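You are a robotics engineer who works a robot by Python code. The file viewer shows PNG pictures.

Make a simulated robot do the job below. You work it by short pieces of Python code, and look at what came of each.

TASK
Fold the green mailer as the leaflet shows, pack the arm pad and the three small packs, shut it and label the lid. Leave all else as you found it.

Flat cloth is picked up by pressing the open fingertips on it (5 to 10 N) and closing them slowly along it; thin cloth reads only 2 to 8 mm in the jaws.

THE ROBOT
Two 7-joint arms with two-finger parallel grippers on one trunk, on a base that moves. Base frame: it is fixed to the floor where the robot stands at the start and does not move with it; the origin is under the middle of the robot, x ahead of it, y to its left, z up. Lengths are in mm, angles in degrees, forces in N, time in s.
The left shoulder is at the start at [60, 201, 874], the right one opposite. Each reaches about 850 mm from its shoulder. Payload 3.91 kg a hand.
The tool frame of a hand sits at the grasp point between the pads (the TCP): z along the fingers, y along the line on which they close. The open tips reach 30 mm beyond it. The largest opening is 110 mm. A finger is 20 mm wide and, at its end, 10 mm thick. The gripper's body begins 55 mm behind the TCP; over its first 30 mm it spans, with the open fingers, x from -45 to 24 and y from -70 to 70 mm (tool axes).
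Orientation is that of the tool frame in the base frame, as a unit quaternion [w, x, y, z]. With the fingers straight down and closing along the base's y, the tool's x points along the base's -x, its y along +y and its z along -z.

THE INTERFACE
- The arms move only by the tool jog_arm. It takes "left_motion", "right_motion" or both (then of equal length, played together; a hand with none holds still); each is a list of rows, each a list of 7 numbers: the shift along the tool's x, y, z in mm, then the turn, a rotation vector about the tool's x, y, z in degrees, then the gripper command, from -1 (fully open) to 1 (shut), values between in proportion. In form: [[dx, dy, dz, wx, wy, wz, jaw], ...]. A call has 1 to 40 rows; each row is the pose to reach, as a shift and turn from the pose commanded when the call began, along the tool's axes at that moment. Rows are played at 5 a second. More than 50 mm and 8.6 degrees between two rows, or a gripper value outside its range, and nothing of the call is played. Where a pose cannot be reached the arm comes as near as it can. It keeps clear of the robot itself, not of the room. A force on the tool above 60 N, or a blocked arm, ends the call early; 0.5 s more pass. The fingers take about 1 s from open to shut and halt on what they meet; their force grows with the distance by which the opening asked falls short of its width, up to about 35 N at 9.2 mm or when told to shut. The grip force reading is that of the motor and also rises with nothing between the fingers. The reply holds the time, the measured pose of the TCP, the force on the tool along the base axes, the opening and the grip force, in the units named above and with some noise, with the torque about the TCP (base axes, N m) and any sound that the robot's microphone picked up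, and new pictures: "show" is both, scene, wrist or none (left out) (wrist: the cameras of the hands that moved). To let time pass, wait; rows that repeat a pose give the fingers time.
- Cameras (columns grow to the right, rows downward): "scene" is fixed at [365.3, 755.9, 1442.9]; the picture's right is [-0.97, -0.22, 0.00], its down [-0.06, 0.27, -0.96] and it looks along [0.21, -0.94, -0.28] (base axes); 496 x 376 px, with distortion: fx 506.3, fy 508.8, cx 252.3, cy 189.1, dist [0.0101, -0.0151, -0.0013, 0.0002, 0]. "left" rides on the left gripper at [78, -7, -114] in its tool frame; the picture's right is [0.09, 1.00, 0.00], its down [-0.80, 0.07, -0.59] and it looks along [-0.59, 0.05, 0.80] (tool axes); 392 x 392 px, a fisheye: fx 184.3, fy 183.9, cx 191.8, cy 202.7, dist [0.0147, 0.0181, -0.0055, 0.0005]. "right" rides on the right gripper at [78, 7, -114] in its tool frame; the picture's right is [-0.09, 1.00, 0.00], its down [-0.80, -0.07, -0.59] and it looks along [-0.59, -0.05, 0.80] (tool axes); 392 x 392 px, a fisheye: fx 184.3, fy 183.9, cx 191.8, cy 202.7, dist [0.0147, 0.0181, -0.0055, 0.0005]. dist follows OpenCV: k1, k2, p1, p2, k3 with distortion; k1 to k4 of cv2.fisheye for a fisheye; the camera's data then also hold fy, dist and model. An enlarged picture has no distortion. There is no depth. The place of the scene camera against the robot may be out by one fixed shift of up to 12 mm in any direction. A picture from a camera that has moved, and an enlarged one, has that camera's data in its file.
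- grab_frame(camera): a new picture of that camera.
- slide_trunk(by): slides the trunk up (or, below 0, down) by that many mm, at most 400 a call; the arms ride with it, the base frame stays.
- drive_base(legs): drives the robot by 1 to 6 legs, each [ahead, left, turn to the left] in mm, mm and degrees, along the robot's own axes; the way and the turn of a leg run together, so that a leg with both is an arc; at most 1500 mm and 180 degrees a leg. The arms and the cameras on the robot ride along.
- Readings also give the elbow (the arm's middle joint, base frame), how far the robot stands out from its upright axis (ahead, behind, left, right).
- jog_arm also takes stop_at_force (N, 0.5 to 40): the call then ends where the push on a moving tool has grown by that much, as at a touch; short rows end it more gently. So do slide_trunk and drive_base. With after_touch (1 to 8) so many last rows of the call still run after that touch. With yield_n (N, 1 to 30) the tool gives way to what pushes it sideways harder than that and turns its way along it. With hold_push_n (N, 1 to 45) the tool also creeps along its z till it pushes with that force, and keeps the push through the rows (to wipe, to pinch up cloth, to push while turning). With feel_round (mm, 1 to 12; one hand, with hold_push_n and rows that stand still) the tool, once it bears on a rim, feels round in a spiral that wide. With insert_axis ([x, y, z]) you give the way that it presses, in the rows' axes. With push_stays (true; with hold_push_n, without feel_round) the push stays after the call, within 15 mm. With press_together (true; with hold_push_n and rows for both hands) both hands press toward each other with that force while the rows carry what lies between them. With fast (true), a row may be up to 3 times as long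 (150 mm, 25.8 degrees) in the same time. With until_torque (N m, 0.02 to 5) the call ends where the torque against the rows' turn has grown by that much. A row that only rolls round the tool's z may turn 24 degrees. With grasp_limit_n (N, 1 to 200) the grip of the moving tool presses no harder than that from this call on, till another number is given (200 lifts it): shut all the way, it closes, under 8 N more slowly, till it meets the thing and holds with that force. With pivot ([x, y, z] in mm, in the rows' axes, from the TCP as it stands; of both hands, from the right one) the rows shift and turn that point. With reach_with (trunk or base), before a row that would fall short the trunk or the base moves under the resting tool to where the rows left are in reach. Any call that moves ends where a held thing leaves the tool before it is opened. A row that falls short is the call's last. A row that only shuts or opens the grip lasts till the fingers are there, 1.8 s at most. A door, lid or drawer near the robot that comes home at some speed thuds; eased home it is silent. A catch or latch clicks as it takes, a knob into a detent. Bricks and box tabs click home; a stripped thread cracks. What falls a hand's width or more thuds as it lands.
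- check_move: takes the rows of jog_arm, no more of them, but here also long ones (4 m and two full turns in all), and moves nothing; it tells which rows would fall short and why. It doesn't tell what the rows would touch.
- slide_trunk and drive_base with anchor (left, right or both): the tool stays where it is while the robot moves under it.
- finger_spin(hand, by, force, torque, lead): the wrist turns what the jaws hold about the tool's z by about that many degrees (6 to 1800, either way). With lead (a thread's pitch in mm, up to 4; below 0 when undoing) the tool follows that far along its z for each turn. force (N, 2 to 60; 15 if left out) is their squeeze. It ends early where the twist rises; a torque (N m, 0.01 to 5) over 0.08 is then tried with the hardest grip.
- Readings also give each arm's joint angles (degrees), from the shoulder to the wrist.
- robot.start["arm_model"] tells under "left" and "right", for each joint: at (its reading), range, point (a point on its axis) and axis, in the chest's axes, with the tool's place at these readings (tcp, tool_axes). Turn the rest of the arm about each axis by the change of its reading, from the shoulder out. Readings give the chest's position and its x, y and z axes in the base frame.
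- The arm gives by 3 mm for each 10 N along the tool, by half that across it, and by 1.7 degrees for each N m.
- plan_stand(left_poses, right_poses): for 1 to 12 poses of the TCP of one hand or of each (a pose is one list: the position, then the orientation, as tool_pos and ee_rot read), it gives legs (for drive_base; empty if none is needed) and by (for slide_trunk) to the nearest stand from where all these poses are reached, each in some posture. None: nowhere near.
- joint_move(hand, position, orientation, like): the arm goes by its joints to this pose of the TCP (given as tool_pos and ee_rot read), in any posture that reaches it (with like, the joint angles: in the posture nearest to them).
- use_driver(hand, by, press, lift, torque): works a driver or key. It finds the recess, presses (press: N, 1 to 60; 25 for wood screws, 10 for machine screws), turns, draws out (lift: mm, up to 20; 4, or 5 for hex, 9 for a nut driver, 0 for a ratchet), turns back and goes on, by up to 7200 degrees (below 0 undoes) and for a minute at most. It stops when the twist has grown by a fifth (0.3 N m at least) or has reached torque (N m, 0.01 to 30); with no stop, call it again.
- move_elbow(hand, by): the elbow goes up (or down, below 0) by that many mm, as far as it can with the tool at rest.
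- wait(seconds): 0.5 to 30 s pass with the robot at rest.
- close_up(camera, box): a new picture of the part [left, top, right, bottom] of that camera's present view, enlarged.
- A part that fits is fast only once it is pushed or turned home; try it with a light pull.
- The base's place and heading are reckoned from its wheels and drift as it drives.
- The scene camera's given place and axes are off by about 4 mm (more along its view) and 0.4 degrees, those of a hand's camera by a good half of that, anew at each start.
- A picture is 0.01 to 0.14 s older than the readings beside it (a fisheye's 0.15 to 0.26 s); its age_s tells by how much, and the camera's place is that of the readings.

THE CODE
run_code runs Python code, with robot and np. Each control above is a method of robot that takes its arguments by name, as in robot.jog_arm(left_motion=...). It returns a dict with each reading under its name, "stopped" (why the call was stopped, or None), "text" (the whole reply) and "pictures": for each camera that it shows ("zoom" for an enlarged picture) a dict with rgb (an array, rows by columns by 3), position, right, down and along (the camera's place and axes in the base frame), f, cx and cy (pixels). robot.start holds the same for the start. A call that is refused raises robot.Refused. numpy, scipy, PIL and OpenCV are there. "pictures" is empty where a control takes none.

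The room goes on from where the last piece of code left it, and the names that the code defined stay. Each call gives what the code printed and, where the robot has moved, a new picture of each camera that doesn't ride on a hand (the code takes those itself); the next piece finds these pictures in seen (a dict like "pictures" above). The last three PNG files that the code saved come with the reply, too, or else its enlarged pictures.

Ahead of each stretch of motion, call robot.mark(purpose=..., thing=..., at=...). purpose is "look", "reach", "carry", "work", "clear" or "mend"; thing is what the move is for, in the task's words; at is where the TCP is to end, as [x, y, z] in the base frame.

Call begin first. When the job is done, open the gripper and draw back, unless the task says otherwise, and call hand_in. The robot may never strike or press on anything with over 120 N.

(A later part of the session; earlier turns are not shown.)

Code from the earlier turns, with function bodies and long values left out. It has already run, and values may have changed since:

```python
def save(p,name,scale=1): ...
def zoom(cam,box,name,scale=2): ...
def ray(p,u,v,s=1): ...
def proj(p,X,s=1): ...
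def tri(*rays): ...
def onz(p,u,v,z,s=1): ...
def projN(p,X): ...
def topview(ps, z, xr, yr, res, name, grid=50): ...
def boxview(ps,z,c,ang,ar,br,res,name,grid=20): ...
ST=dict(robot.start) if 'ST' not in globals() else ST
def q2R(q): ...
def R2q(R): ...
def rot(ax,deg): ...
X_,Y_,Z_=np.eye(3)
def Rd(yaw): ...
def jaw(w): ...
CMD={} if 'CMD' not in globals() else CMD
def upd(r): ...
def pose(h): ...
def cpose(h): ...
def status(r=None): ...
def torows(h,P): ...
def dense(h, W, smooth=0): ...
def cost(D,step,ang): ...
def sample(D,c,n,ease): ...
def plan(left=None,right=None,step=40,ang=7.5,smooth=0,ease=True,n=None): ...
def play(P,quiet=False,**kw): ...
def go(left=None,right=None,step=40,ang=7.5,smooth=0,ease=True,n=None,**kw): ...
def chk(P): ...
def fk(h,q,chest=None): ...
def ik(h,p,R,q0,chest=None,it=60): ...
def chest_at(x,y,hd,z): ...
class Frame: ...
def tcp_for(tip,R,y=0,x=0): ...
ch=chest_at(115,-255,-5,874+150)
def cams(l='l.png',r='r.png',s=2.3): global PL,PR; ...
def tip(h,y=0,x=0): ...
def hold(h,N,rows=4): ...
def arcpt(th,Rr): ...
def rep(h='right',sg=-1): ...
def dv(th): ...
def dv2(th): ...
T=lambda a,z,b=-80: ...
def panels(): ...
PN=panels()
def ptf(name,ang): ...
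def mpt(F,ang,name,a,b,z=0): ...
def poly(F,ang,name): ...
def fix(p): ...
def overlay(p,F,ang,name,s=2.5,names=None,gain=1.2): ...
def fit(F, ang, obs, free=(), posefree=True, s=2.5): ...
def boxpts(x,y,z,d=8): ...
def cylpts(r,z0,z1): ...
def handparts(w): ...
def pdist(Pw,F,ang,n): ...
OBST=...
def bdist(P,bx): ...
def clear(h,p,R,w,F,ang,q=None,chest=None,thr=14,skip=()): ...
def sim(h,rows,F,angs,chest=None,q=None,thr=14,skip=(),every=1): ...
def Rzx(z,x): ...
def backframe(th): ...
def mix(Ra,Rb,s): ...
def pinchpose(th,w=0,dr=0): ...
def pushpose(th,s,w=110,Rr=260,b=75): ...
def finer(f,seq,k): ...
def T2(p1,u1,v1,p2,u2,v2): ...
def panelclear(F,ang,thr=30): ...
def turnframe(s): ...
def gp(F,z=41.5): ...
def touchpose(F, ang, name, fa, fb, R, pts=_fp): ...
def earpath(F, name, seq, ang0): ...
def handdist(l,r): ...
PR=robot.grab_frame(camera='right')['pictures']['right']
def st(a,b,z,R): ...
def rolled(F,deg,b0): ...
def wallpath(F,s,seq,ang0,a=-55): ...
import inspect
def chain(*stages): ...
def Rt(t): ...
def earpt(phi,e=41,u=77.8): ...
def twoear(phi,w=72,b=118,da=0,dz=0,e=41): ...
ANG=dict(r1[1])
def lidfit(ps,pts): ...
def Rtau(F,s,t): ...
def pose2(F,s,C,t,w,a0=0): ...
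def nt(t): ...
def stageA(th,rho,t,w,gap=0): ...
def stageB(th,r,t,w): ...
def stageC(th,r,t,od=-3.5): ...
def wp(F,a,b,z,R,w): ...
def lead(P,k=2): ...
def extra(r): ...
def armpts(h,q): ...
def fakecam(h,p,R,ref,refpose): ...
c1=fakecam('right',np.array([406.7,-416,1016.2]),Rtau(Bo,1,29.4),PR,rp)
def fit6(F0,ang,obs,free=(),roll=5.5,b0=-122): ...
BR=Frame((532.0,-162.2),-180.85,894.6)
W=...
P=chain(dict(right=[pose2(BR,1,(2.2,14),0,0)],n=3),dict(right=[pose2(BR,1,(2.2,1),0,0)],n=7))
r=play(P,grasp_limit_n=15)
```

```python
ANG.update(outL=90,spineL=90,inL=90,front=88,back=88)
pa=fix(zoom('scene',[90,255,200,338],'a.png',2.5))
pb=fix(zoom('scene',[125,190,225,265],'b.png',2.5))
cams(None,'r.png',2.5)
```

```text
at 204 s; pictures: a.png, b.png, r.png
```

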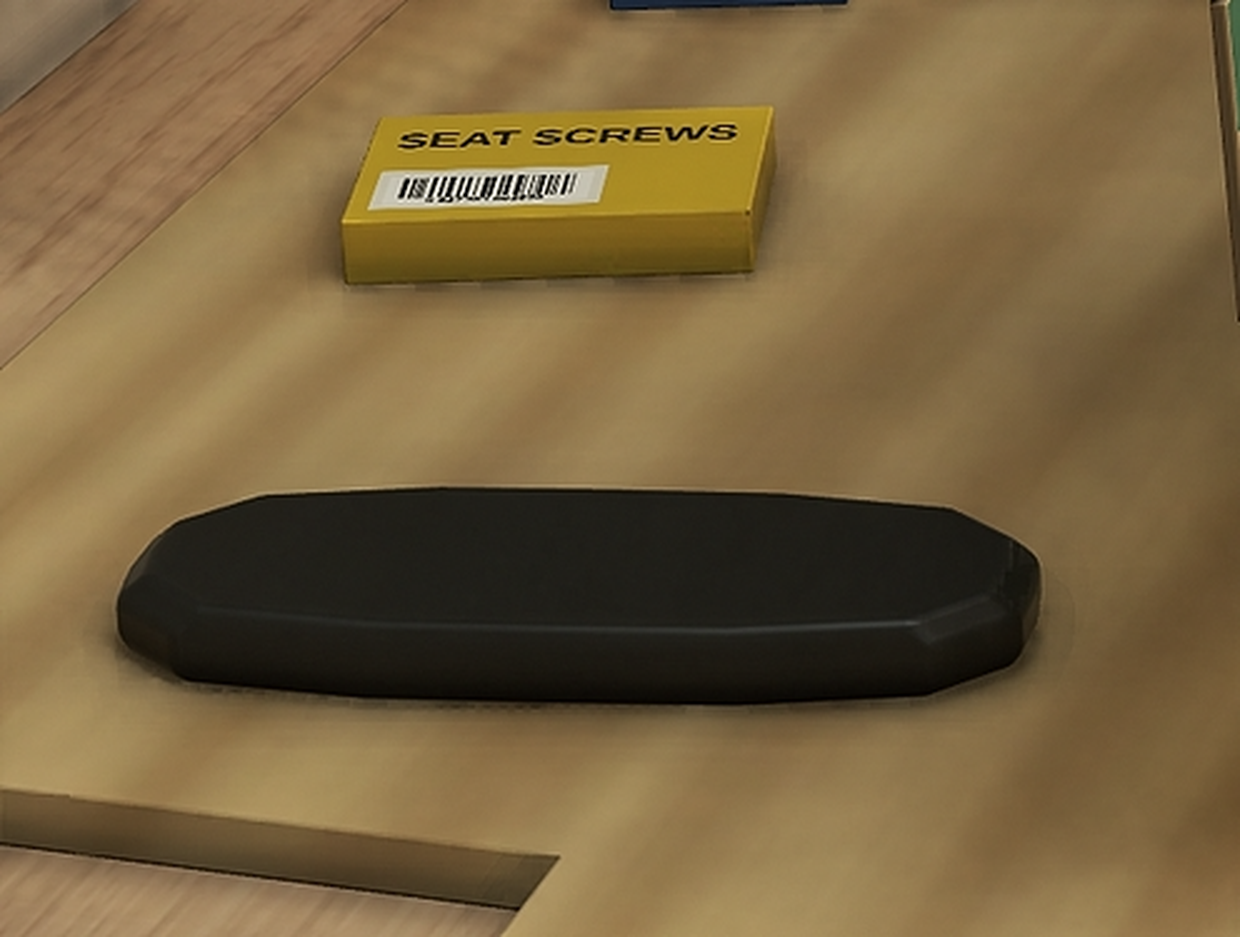

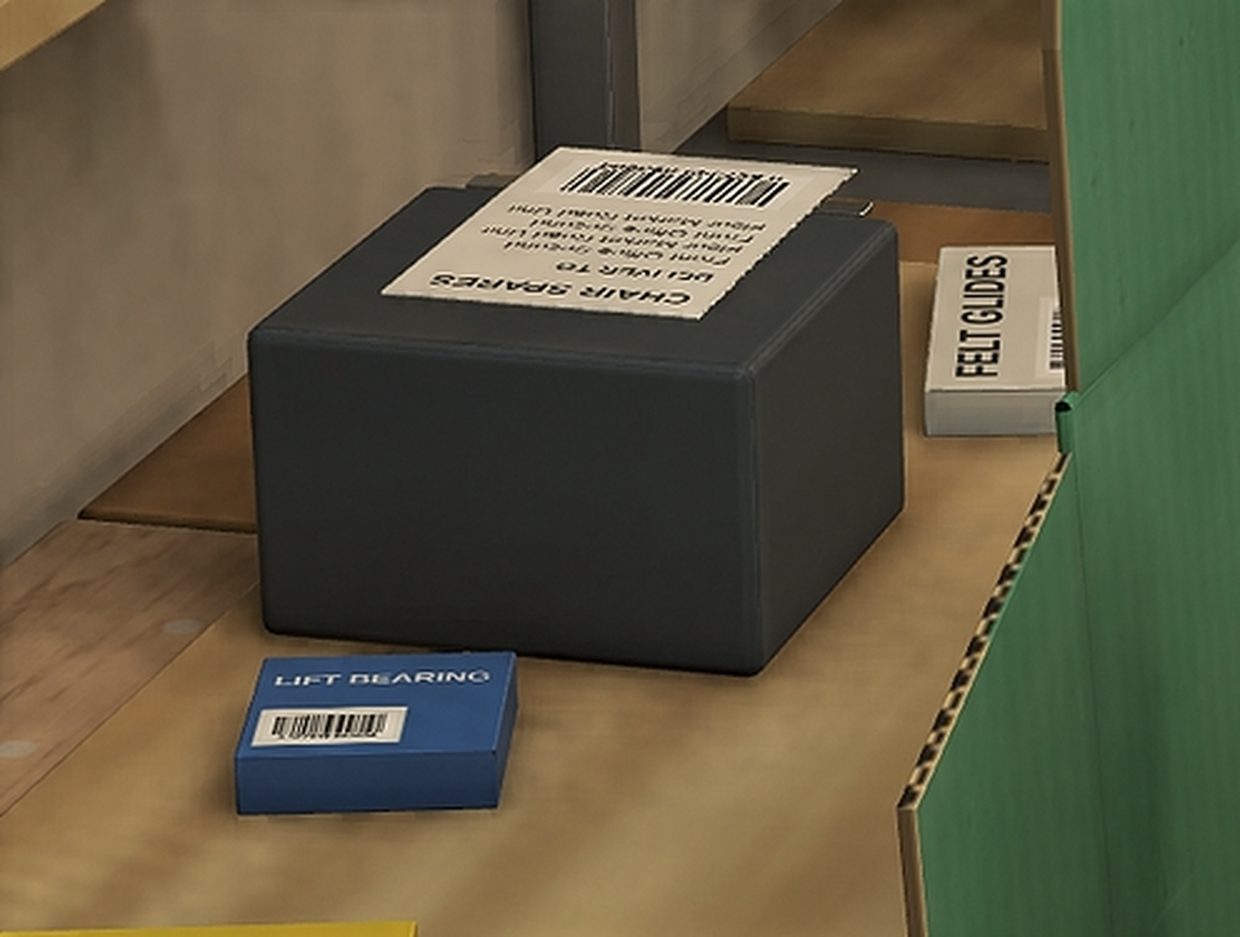

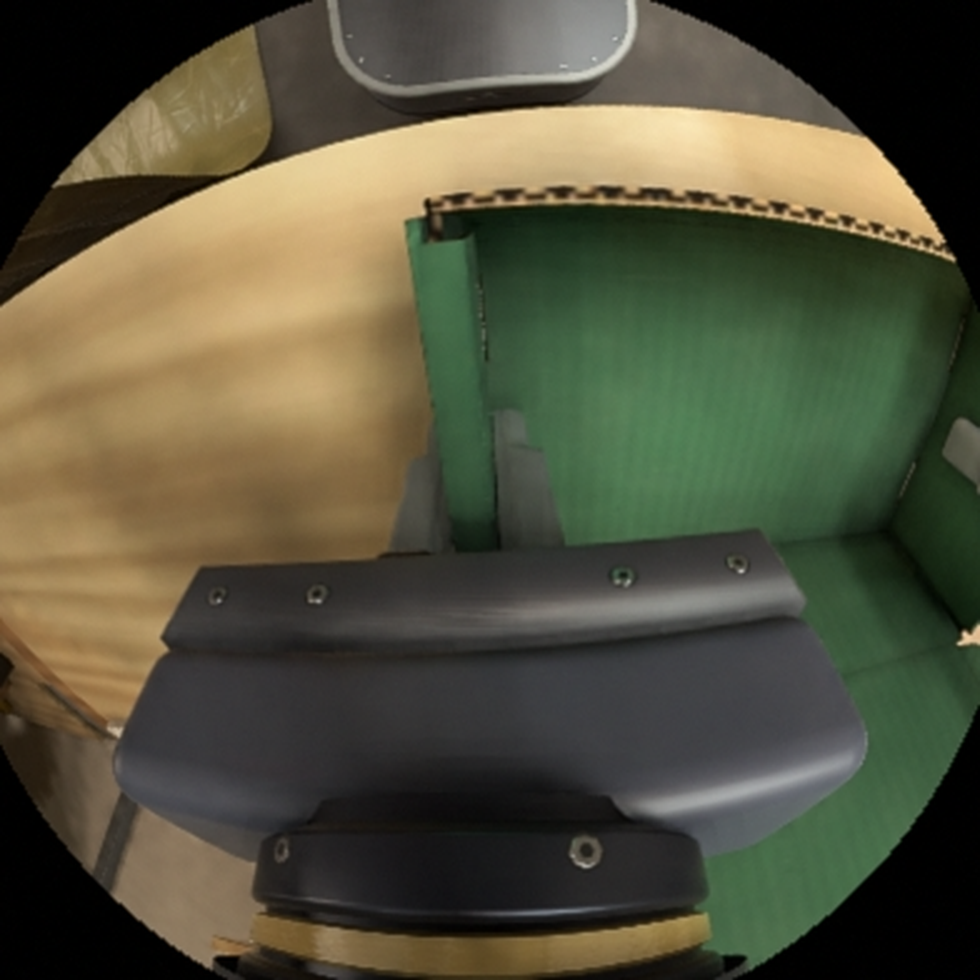

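```python
ZT=892.4
def height(p,low,top):
    X=onz(p,*low,ZT,2.5); c,d=ray(p,*top,2.5); t=((X[:2]-c[:2])@d[:2])/(d[:2]@d[:2]); return X,(c+t*d)[2]-ZT
def rect(p,lows,tops,name):
    hs=[height(p,l,t)[1] for l,t in zip(lows,tops)]; h=np.mean(hs)
    V=np.array([onz(p,*t,ZT+h,2.5) for t in tops]); e=np.roll(V,-1,0)-V
    print(name,'h',np.round(hs,1),'c',np.round(V.mean(0),1),'len',np.round(np.linalg.norm(e,axis=1),1),'ang',np.round(np.degrees(np.arctan2(e[:,1],e[:,0])),1)); print(np.round(V[:,:2])); return V
Vy=rect(pa,[(346,284),(751,270)],[(341,222),(750,210),(774,106),(381,117)],'yellow')
Vb=rect(pb,[(238,813),(498,806)],[(235,757),(497,750),(515,652),(264,658)],'blue')
Vw=rect(pb,[(925,434)],[(925,389),(1062,390),(1055,247),(941,247)],'white(part)')
Vs=rect(pb,[(266,631),(760,675),(905,510)],[(248,330),(752,368),(897,222),(428,188)],'stand')
for z in (Vs[0,2],Vs[0,2]+2):
    V=np.array([onz(pb,*t,z,2.5) for t in [(381,293),(701,318),(858,169),(558,147)]]); e=np.roll(V,-1,0)-V; print('label',np.round(V,1),np.round(np.linalg.norm(e,axis=1),1))
print(height(pa,(640,703),(640,627)))
print('pad low',[np.round(onz(pa,*t,ZT,2.5)[:2]).tolist() for t in [(120,640),(180,678),(360,696),(730,703),(925,694),(1018,660)]])
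print('pad top',[np.round(onz(pa,*t,ZT+20,2.5)[:2]).tolist() for t in [(200,607),(410,622),(640,628),(915,622),(1005,585),(1010,540),(950,509),(780,494),(445,488),(260,497),(178,522),(145,570)]])
```

```text
yellow h [14.3 13.8] c [ 883.  -271.6  906.5] len [84.9 51.9 85.  52. ] ang [-163.2  -72.5   16.8  107.6]
[[ 916. -235.]
 [ 835. -259.]
 [ 850. -309.]
 [ 932. -284.]]
blue h [12.9 12.9] c [ 903.9 -413.6  905.3] len [55.2 54.9 55.  55.1] ang [-163.2  -71.8   16.6  108. ]
[[ 922. -380.]
 [ 869. -395.]
 [ 886. -448.]
 [ 939. -432.]]
white(part) h [11.9] c [ 853.2 -688.9  904.3] len [ 34.  111.1  30.2 110.1] ang [-168.3  -71.6   12.9  106.5]
[[ 853. -633.]
 [ 820. -640.]
 [ 855. -745.]
 [ 884. -738.]]
stand h [72.8 73.1 72.9] c [ 899.7 -528.9  965.4] len [119.5 104.4 118.6 105.2] ang [-179.3  -88.9    0.3   90.6]
[[ 959. -476.]
 [ 839. -477.]
 [ 841. -582.]
 [ 960. -581.]]
label [[ 939.7 -506.2  965.4]
 [ 862.  -506.3  965.4]
 [ 863.6 -618.3  965.4]
 [ 941.4 -618.4  965.4]] [ 77.6 112.   77.7 112.2]
label [[ 937.2 -500.9  967.4]
 [ 859.9 -500.9  967.4]
 [ 861.5 -612.4  967.4]
 [ 938.9 -612.6  967.4]] [ 77.3 111.5  77.4 111.7]
(array([784.9, -91.6, 892.4]), np.float64(15.385132335816024))
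pad low [[888.0, -91.0], [871.0, -81.0], [836.0, -82.0], [769.0, -95.0], [736.0, -106.0], [723.0, -121.0]]
pad top [[861.0, -73.0], [822.0, -77.0], [780.0, -84.0], [733.0, -97.0], [722.0, -113.0], [727.0, -129.0], [742.0, -138.0], [775.0, -136.0], [838.0, -124.0], [870.0, -113.0], [880.0, -101.0], [877.0, -83.0]]
at 204 s; pictures: none, as the robot has not moved
```

```python
print(robot.start['stands out'])
zl=zoom('left',[100,0,250,60],'a.png',2.5); zr=zoom('right',[120,0,270,60],'b.png',2.5)
cams('l.png',None,2.5)
```

```text
[423.0, 287.0, 298.0, 463.0]
at 204 s; pictures: a.png, b.png, l.png
```

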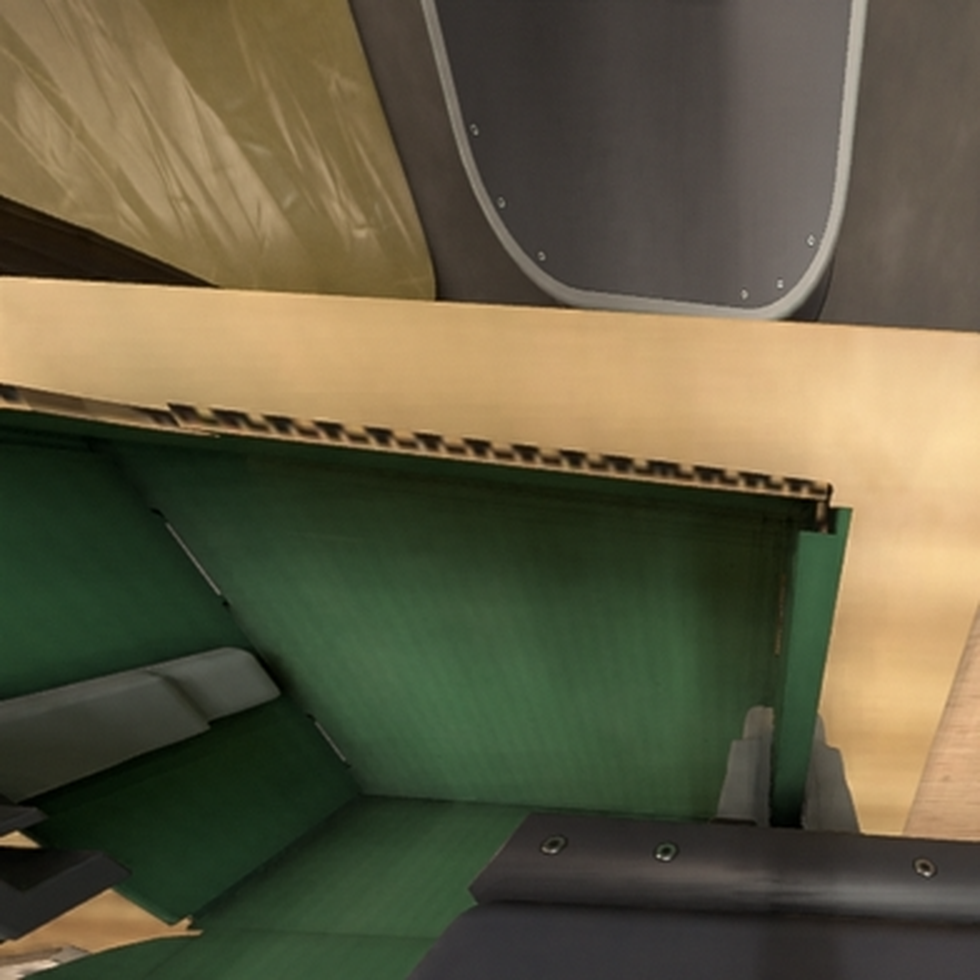

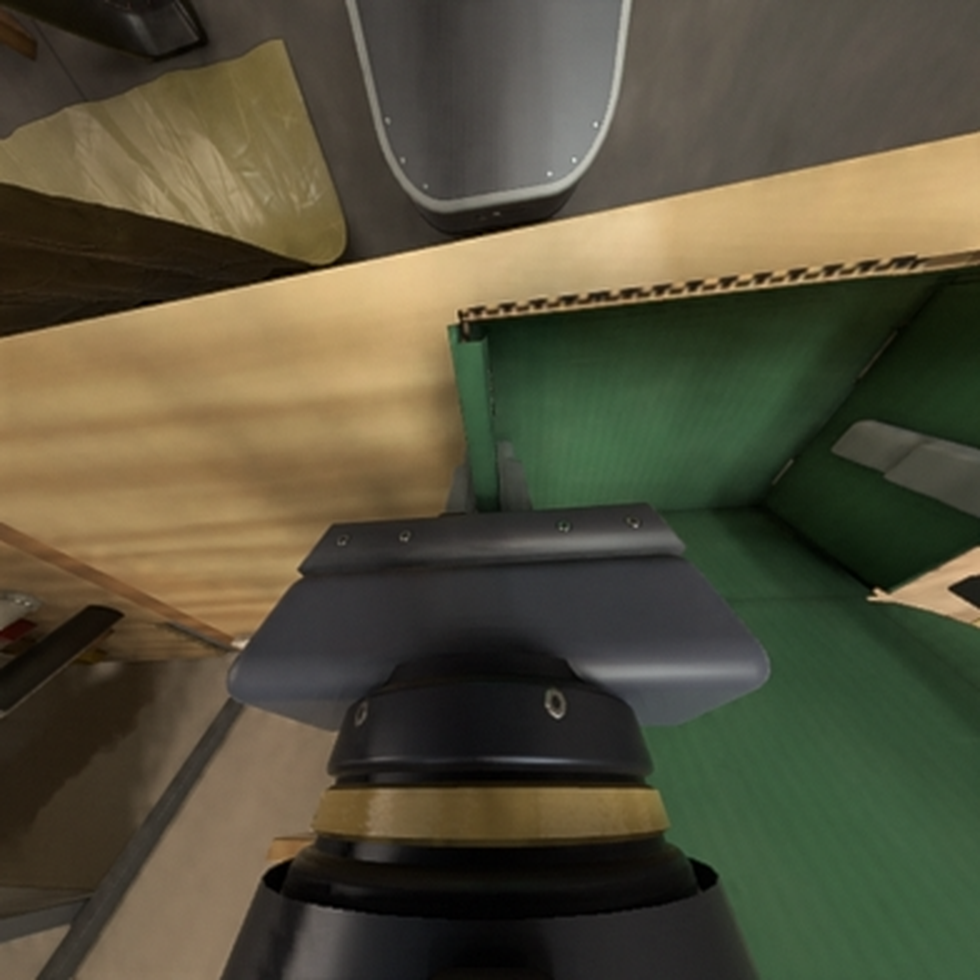

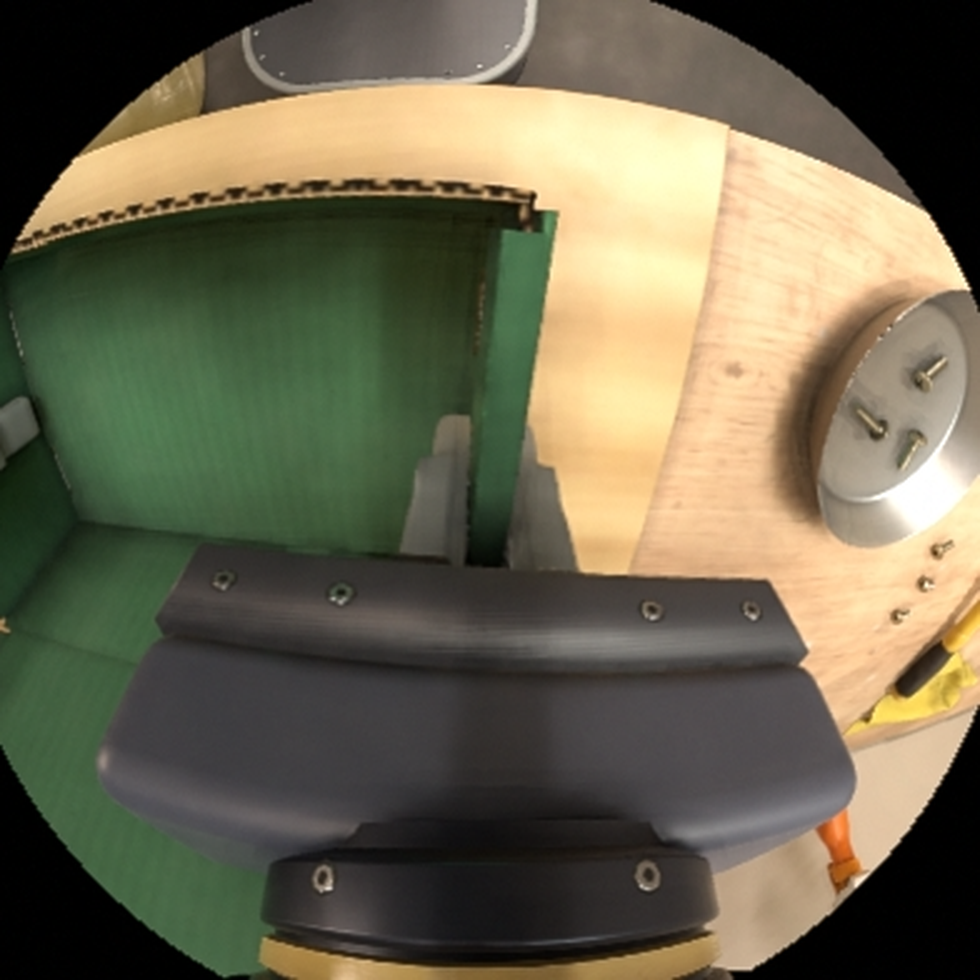

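```python
L_=[(474,130),(501,203),(542,256),(744,294),(780,284),(811,240)]; R_=[(388,121),(403,160),(425,186),(549,174),(574,160),(596,124)]
zs=[]
for a,b in zip(L_,R_):
    X=tri(ray(zl,*a,2.5),ray(zr,*b,2.5)); print(X)
X=X[0] if isinstance(X,tuple) else X
zp=X[2]
print([np.round(onz(zr,*t,zp,2.5)[:2]-[17,-229]).tolist() for t in[(347,0),(385,160),(440,212),(495,205),(560,192),(610,130),(632,0)]])
print('skirt',[np.round(onz(zr,*t,20,2.5)[:2]-[17,-229]).tolist() for t in[(450,234),(500,228),(550,218)]])
print('floor sheet',[np.round(onz(zr,*t,0,2.5)[:2]).tolist() for t in[(283,41),(345,245),(320,264)]])
print('hanging foot',[np.round(onz(zr,*t,0,2.5)[:2]).tolist() for t in[(300,260),(0,183)]])
print('chair',[np.round(onz(zr,*t,0,2.5)[:2]).tolist() for t in[(205,40),(150,60)]])
```

```text
(array([ 119.4, -444. ,  244.8]), array([0.1, 0.1]))
(array([ 170. , -428.8,  249.8]), array([0.5, 0.5]))
(array([ 205.2, -393.6,  240.3]), array([0.4, 0.4]))
(array([ 217.1, -120.8,  236.2]), array([0.8, 0.8]))
(array([206.7, -70.5, 243. ]), array([1.1, 1.1]))
(array([167.8, -32. , 243.5]), array([1.3, 1.3]))
[[-17.0, -241.0], [146.0, -239.0], [229.0, -140.0], [232.0, -13.0], [229.0, 132.0], [159.0, 226.0], [34.0, 237.0]]
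skirt [[218.0, -148.0], [222.0, 6.0], [217.0, 155.0]]
floor sheet [[-110.0, -701.0], [219.0, -717.0], [251.0, -820.0]]
hanging foot [[235.0, -880.0], [-4.0, -1647.0]]
chair [[-131.0, -881.0], [-123.0, -1032.0]]
at 204 s; pictures: none, as the robot has not moved
```

```python
print('legs',[np.round(onz(c1,u/2.5,v/2.5,0)).tolist() for u,v in[(245,320),(215,328),(190,338),(110,372)]])
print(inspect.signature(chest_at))
BX=Frame((534.7,-162.6),-181.3,894.6)
def ikshow(h,W,chest,q=None,F=None,ang=None,thr=25,skip=()):
    rows=W; sim(h,rows,F,ang,chest=chest,q=q,thr=thr,skip=skip)
ch=chest_at(140,-330,12) if len(inspect.signature(chest_at).parameters)>=3 else None
print(ch)
```

```text
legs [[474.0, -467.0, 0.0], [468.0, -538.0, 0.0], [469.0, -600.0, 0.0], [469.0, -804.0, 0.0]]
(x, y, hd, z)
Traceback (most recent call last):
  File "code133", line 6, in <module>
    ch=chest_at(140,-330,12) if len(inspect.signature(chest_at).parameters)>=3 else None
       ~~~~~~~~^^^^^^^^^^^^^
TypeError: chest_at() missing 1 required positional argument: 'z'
at 204 s; pictures: none, as the robot has not moved
```

```python
ch=chest_at(143,-330,12,1136)
BP=Frame((552,-122),-181.3+102,894.6)
print(BP.a,BP.b)
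def Rtilt(az,t): 
    R=Rd(az); return rot(R[:,1],-t)@R if (rot(R[:,1],-t)@R)[:2,2]@np.array([np.cos(np.radians(az)),np.sin(np.radians(az))])>0 else rot(R[:,1],t)@R
print(np.round(Rtilt(11,22),2))
IT={'pad':((803,-111),11,22,72),'yellow':((883,-276),17,22,70),'blue':((904,-417),17,22,72),'white':((845,-688),-73,10,60)}
qr=np.array(ST['right_joint angles'])
pr,Rr=pose('right')
rows=[(pr,Rr,9)]
sim('right',rows,BX,ANG,chest=ch,thr=30,skip=list(PN)+['table'])
Rp=rot(Z_,102)@Rr
seq=[(tcp_for(BP(0,116.5,10),Rp),Rp,9)]
for k,(c,az,t,w) in IT.items():
    R=Rtilt(az,t); seq+=[(tcp_for(np.array([*c,ZT+80]),R),R,w),(tcp_for(np.array([*c,ZT+5]),R),R,w)]
    R=Rtilt(10.7,t); seq+=[(tcp_for(BP(0,0,100),R),R,w),(tcp_for(BP(0,0,5),R),R,w)]
sim('right',seq,BP,ANG,chest=ch,thr=30,skip=['table','base'])
```

```text
[ 0.2 -1.   0. ] [1.  0.2 0. ]
[[-0.9 -0.2  0.4]
 [-0.2  1.   0.1]
 [-0.4 -0.  -0.9]]
0 [ 531. -280.  935.] q [-53  53 -34 110  16  33  27]  el [ 375. -351. 1401.] []
0 [ 666. -101.  935.] q [-34  77  -8  50 -10  64 -53]  el [ 479. -314. 1273.] ['f+/earfL:5', 'f+/earbL:5', 'f+/outL:8', 'f+/spineL:1', 'f+/inL:-1', 'f-/earfL:1', 'f-/earbL:1', 'f-/outL:-1', 'f-/spineL:1', 'f-/inL:7', 'body/earfL:17', 'body/earbL:18', 'body/outL:13', 'body/spineL:12', 'body/inL:13']
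1 [ 792. -113. 1000.] q [-37  78 -31  39   3  56  28]  el [ 468. -299. 1269.] []
2 [ 792. -113.  925.] q [-35  85 -31  40   3  48  29]  el [ 477. -290. 1232.] ['f+/pad:0', 'f-/pad:-15', 'cam/front:22', 'cam/earfL:13', 'cam/outL:13', 'cam/spineL:9', 'cam/inL:10']
3 [ 541. -124. 1022.] q [-74  58 -38  94   3  36  46]  el [ 281. -306. 1400.] ['body/lid:27']
4 [ 541. -124.  927.] q [-70  69 -34  96   5  23  47]  el [ 301. -261. 1353.] ['f+/back:27', 'f+/lid:29', 'f-/front:27', 'body/front:21', 'body/back:21', 'body/lid:22', 'cam/earfR:23', 'cam/earbR:23', 'cam/outR:17', 'cam/spineR:17', 'cam/inR:21']
5 [ 872. -279. 1000.] q [-18  67 -21  46  -2  49   5]  el [ 523. -407. 1292.] ['body/ledge:16']
6 [ 872. -279.  925.] q [-16  74 -21  47  -2  41   5]  el [ 538. -401. 1255.] ['f+/yellow:-9', 'f-/yellow:-11']
7 [ 541. -124. 1022.] q [-73  57 -37  94   1  36  47]  el [ 284. -308. 1402.] ['body/lid:27']
8 [ 541. -124.  927.] q [-69  68 -33  96   3  23  49]  el [ 304. -262. 1354.] ['f+/back:28', 'f+/lid:30', 'f-/front:28', 'body/front:21', 'body/back:21', 'body/lid:22', 'cam/earfR:23', 'cam/earbR:23', 'cam/outR:17', 'cam/spineR:17', 'cam/inR:21']
9 [ 893. -420. 1000.] q [ -3  59 -13  52  -6  47  -7]  el [ 535. -499. 1305.] ['f-/stand:11', 'body/ledge:-3']
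10 [ 893. -420.  925.] q [  0  66 -13  53  -6  39  -8]  el [ 553. -496. 1268.] ['f+/blue:-2', 'f-/stand:-2', 'f-/blue:-6', 'body/ledge:28', 'body/stand:-8']
11 [ 541. -124. 1022.] q [-72  57 -35  94  -1  36  49]  el [ 289. -311. 1403.] ['body/lid:27']
12 [ 541. -124.  927.] q [-68  68 -32  96   1  23  51]  el [ 308. -264. 1355.] ['f+/back:27', 'f+/lid:29', 'f-/front:27', 'body/front:21', 'body/back:21', 'body/lid:22', 'cam/earfR:23', 'cam/earbR:23', 'cam/outR:17', 'cam/spineR:17', 'cam/inR:21']
13 [ 843. -683. 1002.] q [  7  62 -47  41  15  71  54]  el [ 550. -539. 1275.] []
14 [ 843. -683.  927.] q [  9  68 -45  43  16  63  54]  el [ 563. -539. 1241.] ['f+/white:-10', 'f-/white:-11']
15 [ 547. -123. 1024.] q [-62  56 -28  85   2  49  42]  el [ 338. -323. 1399.] ['body/lid:27']
16 [ 547. -123.  929.] q [-58  66 -25  88   3  36  42]  el [ 360. -285. 1355.] ['body/front:22', 'body/back:22', 'body/lid:22']
at 204 s; pictures: none, as the robot has not moved
```

```python
pl,Rl=cpose('left'); pr,Rr=pose('right'); Rr=cpose('right')[1]
Rpk=rot(X_,-20)@Rd(0)
park=tcp_for(np.array([345,190,1040.]),Rpk)
Wl=[(pl+Z_*78,Rl,36),(tcp_for(np.array([470,40,1035.]),mix(Rl,Rpk,0.4)),mix(Rl,Rpk,0.4),40),(park,Rpk,40)]
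wr=(pr+np.array([0.5,0.8,-0.5]),Rr,0)
P=chain(dict(left=[(pl,Rl,36)],right=[wr],n=3),dict(left=Wl,step=38,smooth=10))
for i in range(3): P['left'][i]=(P['left'][i][0],P['left'][i][1],36)
sim('left',P['left'][3:],BX,ANG,every=2,thr=20)
robot.mark(purpose='clear',thing='green mailer: left wall',at=np.round(park,0).tolist())
r=play(P); extra(r)
cams(None,None)
p=zoom('scene',[190,220,340,360],'s.png',2.5)
```

```text
0 [539. -46. 964.] q [  3  45  10  89 -35  53  26]  el [ 316.   67. 1355.] ['f+/earfR:15', 'f+/earbR:15', 'f+/outR:12', 'f+/spineR:14', 'f-/earfR:18', 'f-/earbR:18', 'f-/spineR:13', 'f-/inR:12']
2 [ 528.  -32. 1028.] q [  5  36  13  90 -31  60  22]  el [ 278.   81. 1385.] []
4 [ 486.   23. 1055.] q [ 15  26  15  97 -24  60  10]  el [ 220.  113. 1407.] []
6 [ 441.   80. 1066.] q [ 27  18  16 101 -16  61  -5]  el [ 170.  127. 1421.] []
8 [ 395.  138. 1067.] q [ 39  13  14 103  -8  63 -22]  el [ 136.  130. 1428.] []
10 [ 354.  189. 1068.] q [ 48  11  11 101  -3  68 -36]  el [ 122.  132. 1429.] []
11 [ 345.  200. 1068.] q [ 50  11  10 100  -2  69 -40]  el [ 120.  134. 1429.] []
t 208.4 stopped: None ['stops so far: 1']
l [ 343.   198.7 1067.6] z [-0.001, -0.339, -0.941] F [0.5, -0.1, 0.2] T [0.0, -0.01, 0.02] w 39.6 0.0 q [48.0, 10.0, 7.0, 100.0, -2.0, 69.0, -41.0] el [119.0, 125.0, 1434.0]
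r [ 532.1 -279.4  936.5] z [0.008, -0.002, -1.0] F [-0.5, 0.1, 3.5] T [0.08, -0.34, 0.0] w 9.3 15.5 q [-38.0, 60.0, -31.0, 86.0, 10.0, 46.0, 12.0] el [307.0, -322.0, 1361.0]
EXTRA []
at 208 s; pictures: scene, s.png
```

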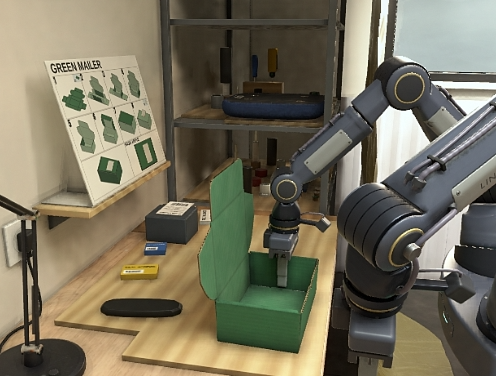

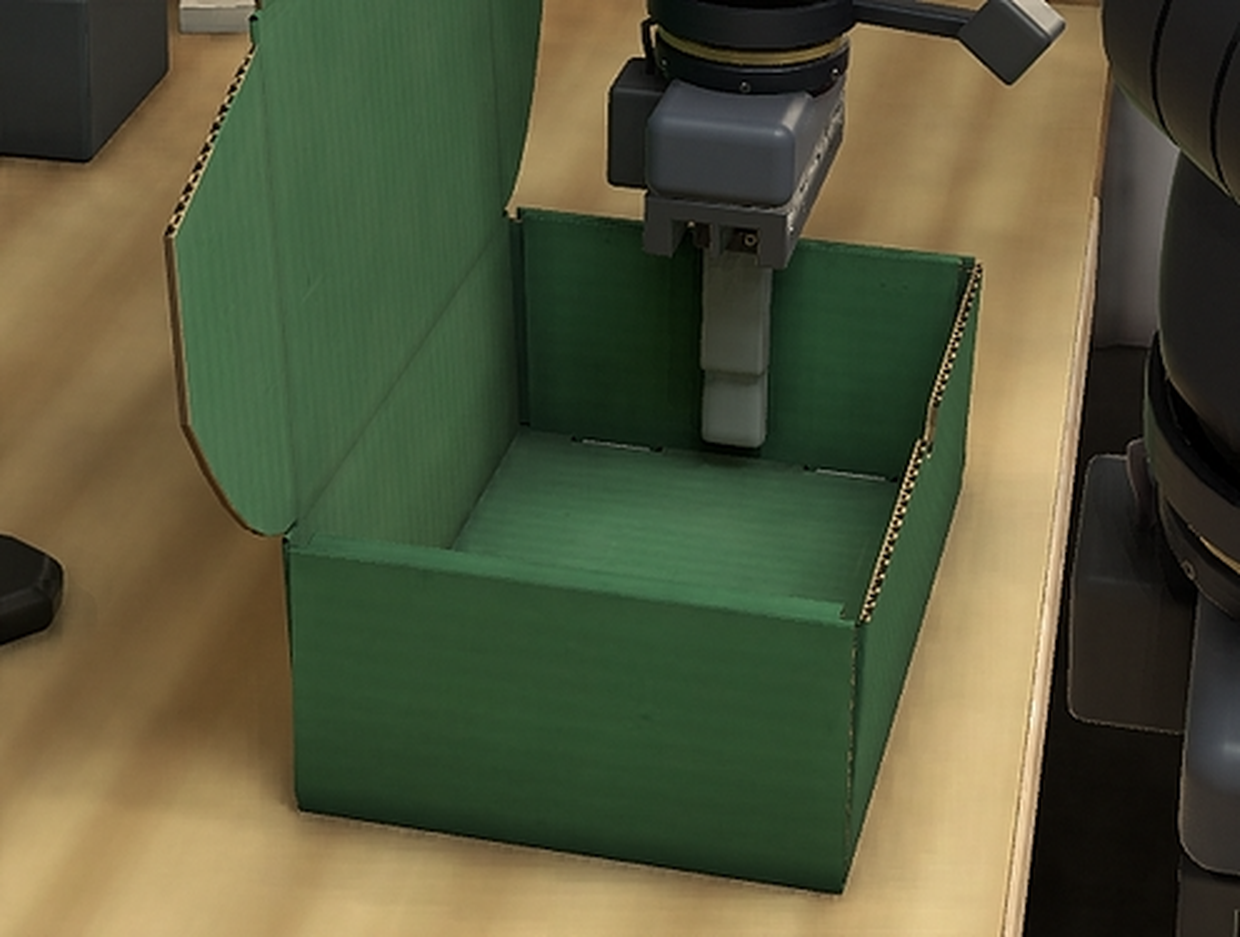

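```python
robot.mark(purpose='reach',thing='stand within reach of the arm pad and packs',at=np.round(pose('right')[0],0).tolist())
r=upd(robot.drive_base(legs=[[112,-113,12]],anchor='right')); CMD.clear(); status(r); extra(r)
print(ST['robot x, y, heading'],ST['chest position'],ST['stands out'])
p=zoom('scene',[90,190,340,378-2],'s.png',2.5)
```

```text
t 212.3 stopped: None ['stops so far: 1']
l [ 367.7  159.  1067.3] z [0.075, -0.333, -0.94] F [0.2, 0.3, -0.6] T [-0.03, -0.02, -0.04] w 39.6 0.1 q [48.0, 11.0, 7.0, 100.0, -2.0, 69.0, -41.0] el [167.0, 42.0, 1431.0]
r [ 531.7 -276.   936.1] z [0.004, -0.004, -1.0] F [-0.5, -0.7, 1.4] T [0.04, -0.1, 0.03] w 9.3 14.6 q [-52.0, 53.0, -34.0, 110.0, 15.0, 34.0, 28.0] el [377.0, -354.0, 1401.0]
EXTRA []
[143.1, -331.5, 12.3] [142.8, -329.2, 1134.9] [446.0, 287.0, 562.0, 297.0]
at 212 s; pictures: scene, s.png
```

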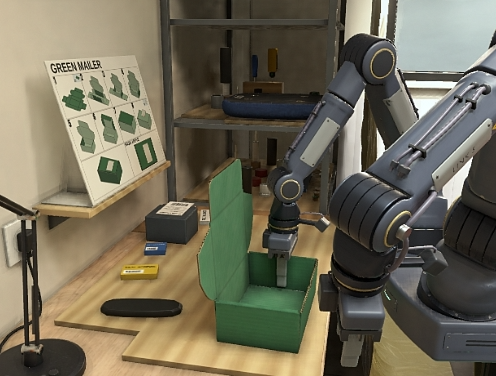

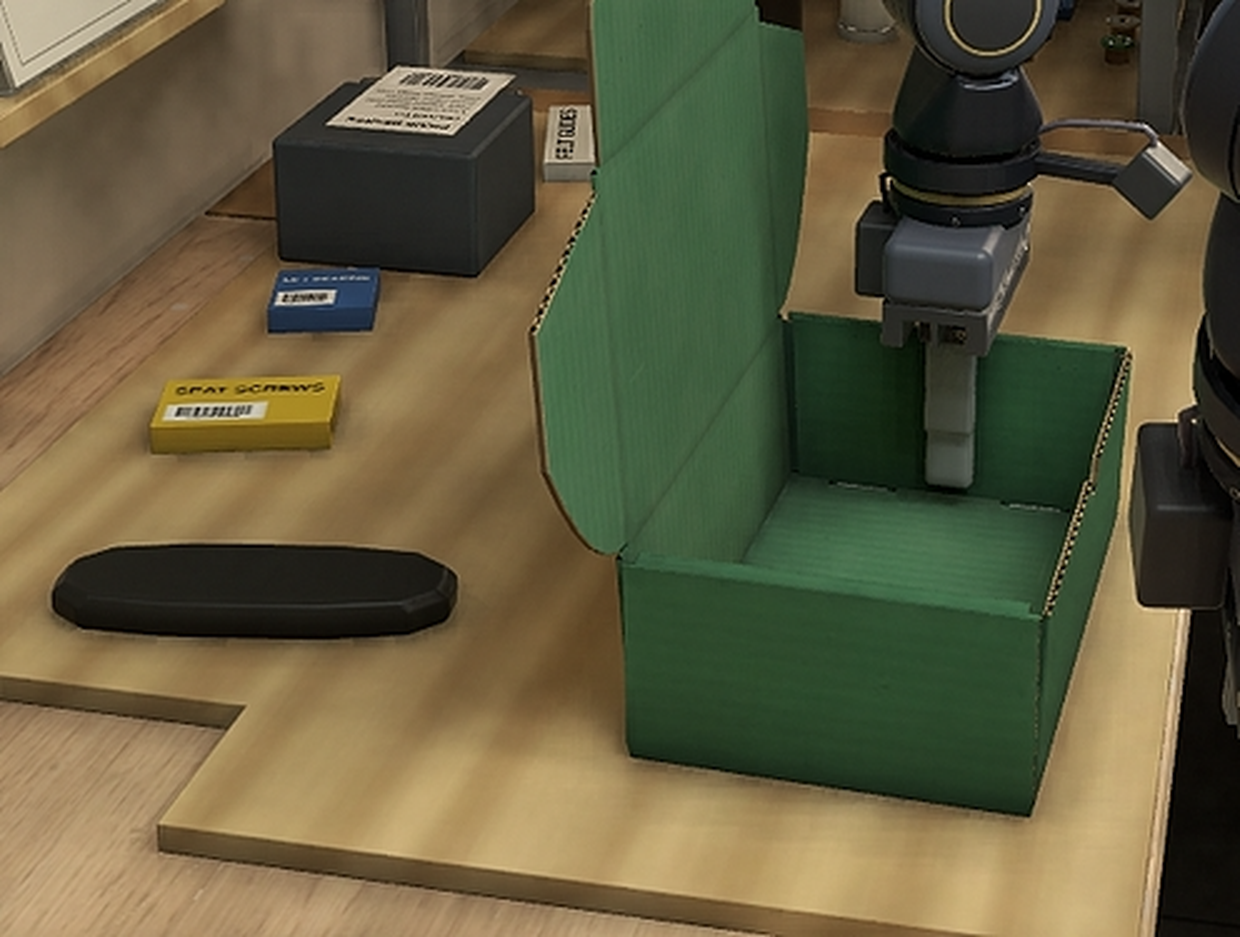

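```python
pr,Rr=pose('right')
yaw=np.degrees(np.arctan2(Rr[1,0],Rr[0,0])); print(yaw)
BX=Frame((0,0),yaw-360 if yaw>0 else yaw,894.6); c=pr-116.8*BX.b+1.0*BX.a; BX=Frame(c[:2],BX.ang,894.6); print(BX.c,BX.ang)
Rr=Rd(BX.ang+180)
def turnpath(F0,c1,dth,p,R,n=12):
    W=[];Fs=[]
    for s_ in np.linspace(0,1,n+1)[1:]:
        c=F0.c+(np.array([*c1,894.6])-F0.c)*s_; Q=rot(Z_,dth*s_); W.append((c+Q@(p-F0.c),Q@R,0)); Fs.append(Frame(c[:2],F0.ang+dth*s_,894.6))
    return W,Fs
W,Fs=turnpath(BX,(546,-124),-79.3-BX.ang,pr+Z_*0.3,Rr)
q=None
for w,F_ in list(zip(W,Fs))[::2]+[(W[-1],Fs[-1])]:
    sim('right',[(w[0],w[1],9)],F_,ANG,thr=30,skip=['table','base','outL','inL','spineL','earfL','earbL']); print('   ',panelclear(F_,ANG),clear('left',*pose('left'),40,F_,ANG,q=np.array(ST['left_joint angles']),thr=80))
robot.mark(purpose='carry',thing='green mailer, turned for packing',at=np.round(W[-1][0],0).tolist())
r=play(plan(right=W,step=22,ang=6.5)); extra(r)
BP=Fs[-1]
cams(None,None); overlay(PR,BP,ANG,'or.png')
```

```text
179.19833048697967
[ 532.3 -159.2  894.6] -180.80166951302033
0 [ 550. -272.  936.] q [-49  53 -32 106  12  35  20]  el [ 391. -357. 1396.] []
    {} ['upper/robot:75']
0 [ 585. -256.  936.] q [-43  55 -27  98   6  39   7]  el [ 417. -361. 1383.] []
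    {} ['upper/robot:75']
0 [ 616. -231.  936.] q [-39  58 -22  88   1  44  -5]  el [ 440. -360. 1364.] []
    {} ['upper/robot:75']
0 [ 640. -199.  936.] q [-35  62 -18  78  -3  50 -18]  el [ 458. -353. 1342.] []
    {} ['upper/robot:75']
0 [ 656. -161.  936.] q [-34  67 -13  67  -7  56 -31]  el [ 471. -342. 1317.] []
    {} ['upper/robot:75']
0 [ 662. -121.  936.] q [-33  73  -8  56 -10  62 -44]  el [ 479. -326. 1290.] []
    {} ['upper/robot:75']
0 [ 661. -101.  936.] q [-34  76  -6  51 -12  64 -51]  el [ 480. -317. 1277.] []
    {} ['upper/robot:75']
t 216.0 stopped: None ['stops so far: 1']
l [ 367.8  158.7 1067.5] z [0.074, -0.331, -0.941] F [-0.6, 0.1, 0.0] T [0.04, 0.0, 0.05] w 39.6 0.0 q [48.0, 10.0, 7.0, 101.0, -2.0, 69.0, -41.0] el [163.0, 39.0, 1432.0]
r [ 660.8 -102.   935.7] z [-0.002, 0.001, -1.0] F [0.9, -0.5, 1.5] T [0.14, -0.02, -0.06] w 9.3 14.9 q [-34.0, 76.0, -6.0, 51.0, -12.0, 64.0, -51.0] el [478.0, -320.0, 1276.0]
EXTRA []
at 216 s; pictures: scene, or.png
```

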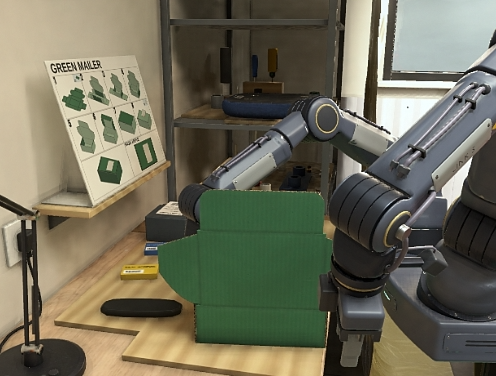

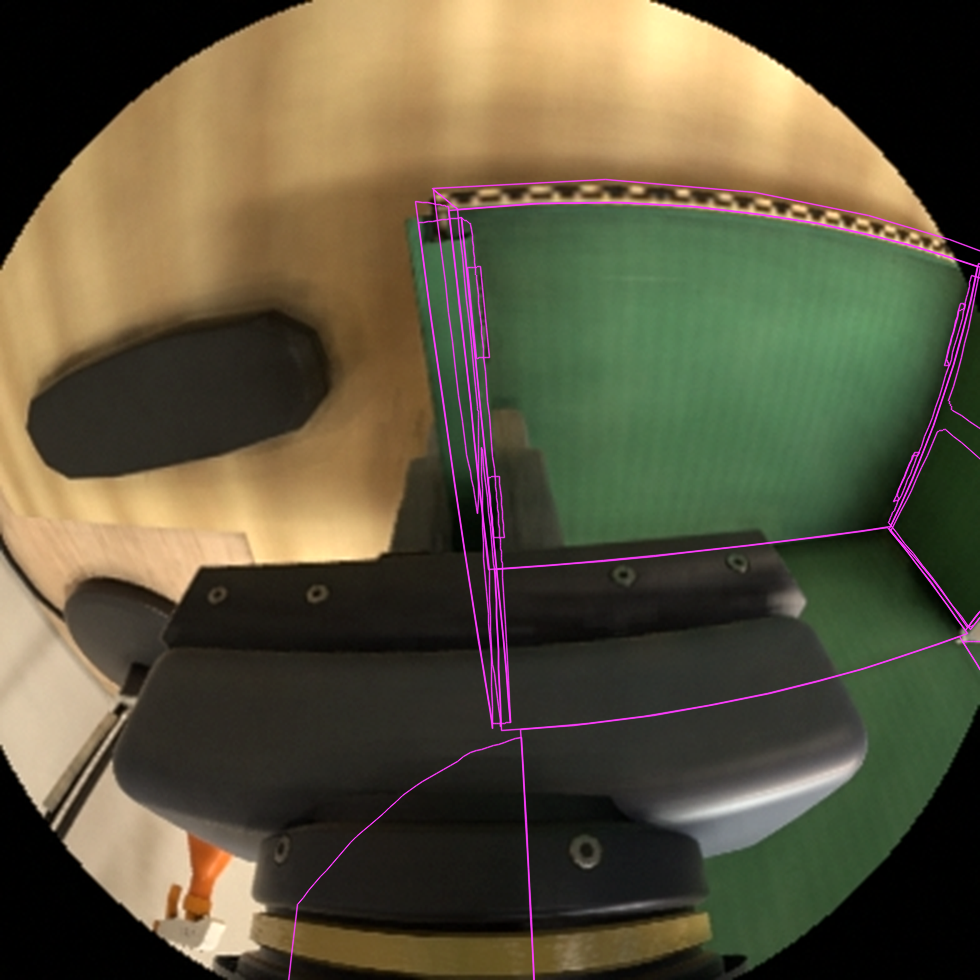

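```python
z1=zoom('right',[0,90,145,235],'z1.png',2.5)
for z in (8,16):
    pts=[(28,405),(27,430),(45,462),(72,478),(115,478),(215,455),(300,428),(322,405),(329,365),(318,333),(275,310),(225,317),(150,333),(60,370)]
    V=np.array([onz(PR,*t,ZT+z,2.5) for t in pts])
    import cv2
    rc=cv2.minAreaRect(V[:,:2].astype(np.float32)); print(z,rc)
```

```text
8 ((800.9496459960938, -105.41157531738281), (174.35653686523438, 57.861602783203125), 13.816268920898438)
16 ((793.8956298828125, -109.2430648803711), (165.0636444091797, 54.7777099609375), 13.816274642944336)
at 216 s; pictures: z1.png
```

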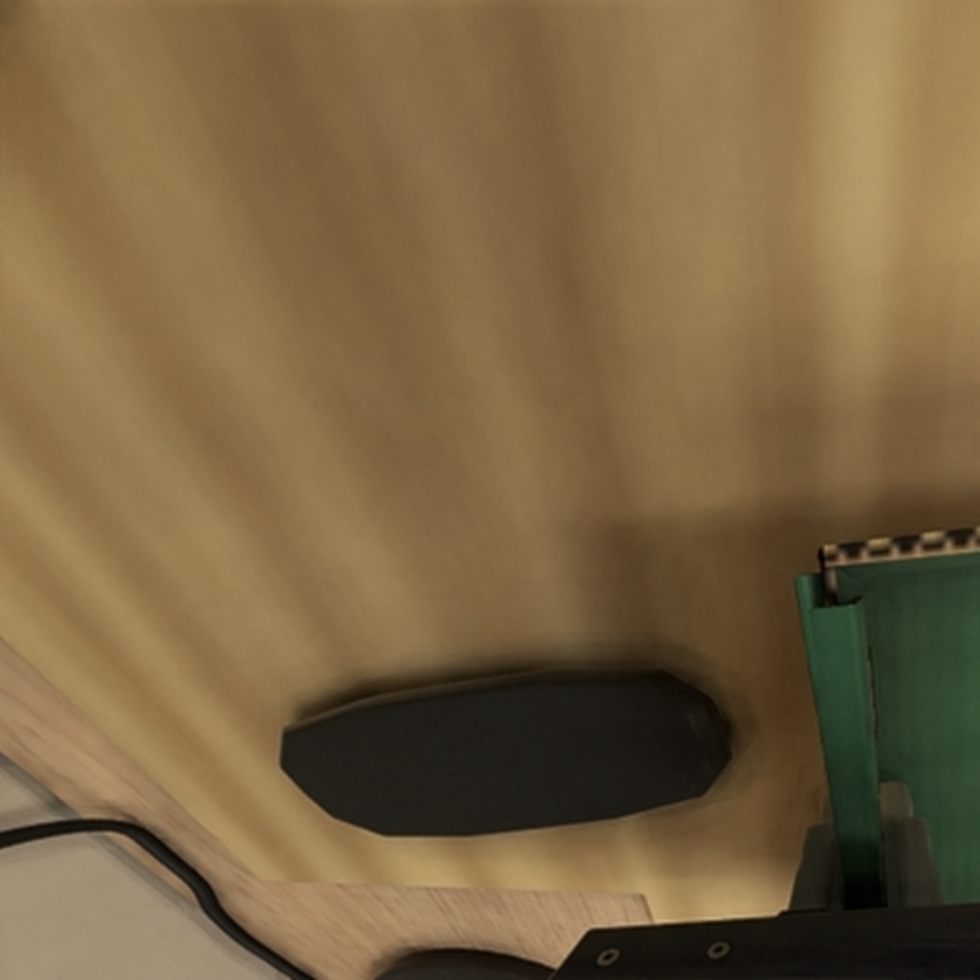

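```python
OBST['robot']=((-100,335),(-560,-100),(700,1000))
pc=np.array([797,-107.5,ZT]); Rg=Rtilt(12.5,20); pr,Rr=cpose('right')
def tp(c,z,R,w,back=0): return (tcp_for(np.array([c[0],c[1],ZT+z]),R)-back*R[:,2],R,w)
W=[(pr+Z_*82,Rr,32),(tcp_for(np.array([715,-122,1005.]),mix(Rr,Rg,0.5)),mix(Rr,Rg,0.5),60),tp(pc,6,Rg,74,back=75),tp(pc,6,Rg,74,back=45)]
P=chain(dict(right=[(pr,Rr,32)],n=2),dict(right=W,step=30,smooth=8))
for i in range(2): P['right'][i]=(P['right'][i][0],P['right'][i][1],32)
sim('right',P['right'][2:],BP,ANG,every=2,thr=20,skip=['base','table'])
robot.mark(purpose='reach',thing='arm pad',at=np.round(tp(pc,6,Rg,74)[0],0).tolist())
r=play(P); extra(r)
cams(None,'r.png',2.5)
z1=zoom('right',[120,110,270,260],'z1.png',2.5)
```

```text
0 [ 661. -101.  953.] q [-34  74  -6  51 -12  66 -51]  el [ 478. -320. 1285.] ['f+/earfL:16', 'f+/earbL:16', 'f+/outL:19', 'f+/spineL:11', 'f+/inL:10', 'f-/earfL:13', 'f-/earbL:13', 'f-/outL:11', 'f-/spineL:12', 'f-/inL:19']
2 [ 661. -101. 1012.] q [-35  69  -6  49 -12  73 -51]  el [ 468. -329. 1309.] ['f+/spineL:13', 'f+/inL:12', 'f-/outL:13', 'f-/spineL:13']
4 [ 676. -109. 1023.] q [-35  67  -8  51 -10  69 -40]  el [ 466. -337. 1320.] ['f+/outL:18', 'f+/spineL:15', 'f+/inL:16']
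6 [ 693. -117. 1029.] q [-35  65 -11  53  -8  65 -28]  el [ 463. -343. 1328.] ['f+/outL:20', 'f+/spineL:18', 'f+/inL:19']
8 [ 709. -125. 1034.] q [-36  64 -15  55  -6  61 -15]  el [ 459. -345. 1335.] []
10 [ 726. -122. 1023.] q [-37  66 -19  54  -4  57  -2]  el [ 458. -335. 1327.] []
12 [ 743. -119. 1011.] q [-38  69 -23  52  -2  54  12]  el [ 457. -321. 1314.] []
14 [ 760. -116.  998.] q [-39  73 -28  49   0  52  27]  el [ 456. -305. 1297.] []
16 [ 772. -113.  969.] q [-37  77 -28  45   0  51  28]  el [ 467. -299. 1273.] ['f+/pad:16', 'f-/pad:15']
t 221.3 stopped: None ['stops so far: 1']
l [ 367.8  158.8 1067.4] z [0.074, -0.331, -0.941] F [0.6, -0.9, -0.4] T [0.02, -0.01, -0.02] w 39.6 0.0 q [48.0, 10.0, 7.0, 101.0, -1.0, 69.0, -41.0] el [163.0, 39.0, 1432.0]
r [ 772.3 -115.8  968. ] z [0.329, 0.074, -0.941] F [0.2, 0.7, -0.3] T [0.03, 0.01, 0.04] w 73.4 0.0 q [-37.0, 78.0, -28.0, 45.0, 1.0, 51.0, 28.0] el [466.0, -301.0, 1273.0]
EXTRA []
at 221 s; pictures: scene, r.png, z1.png
```

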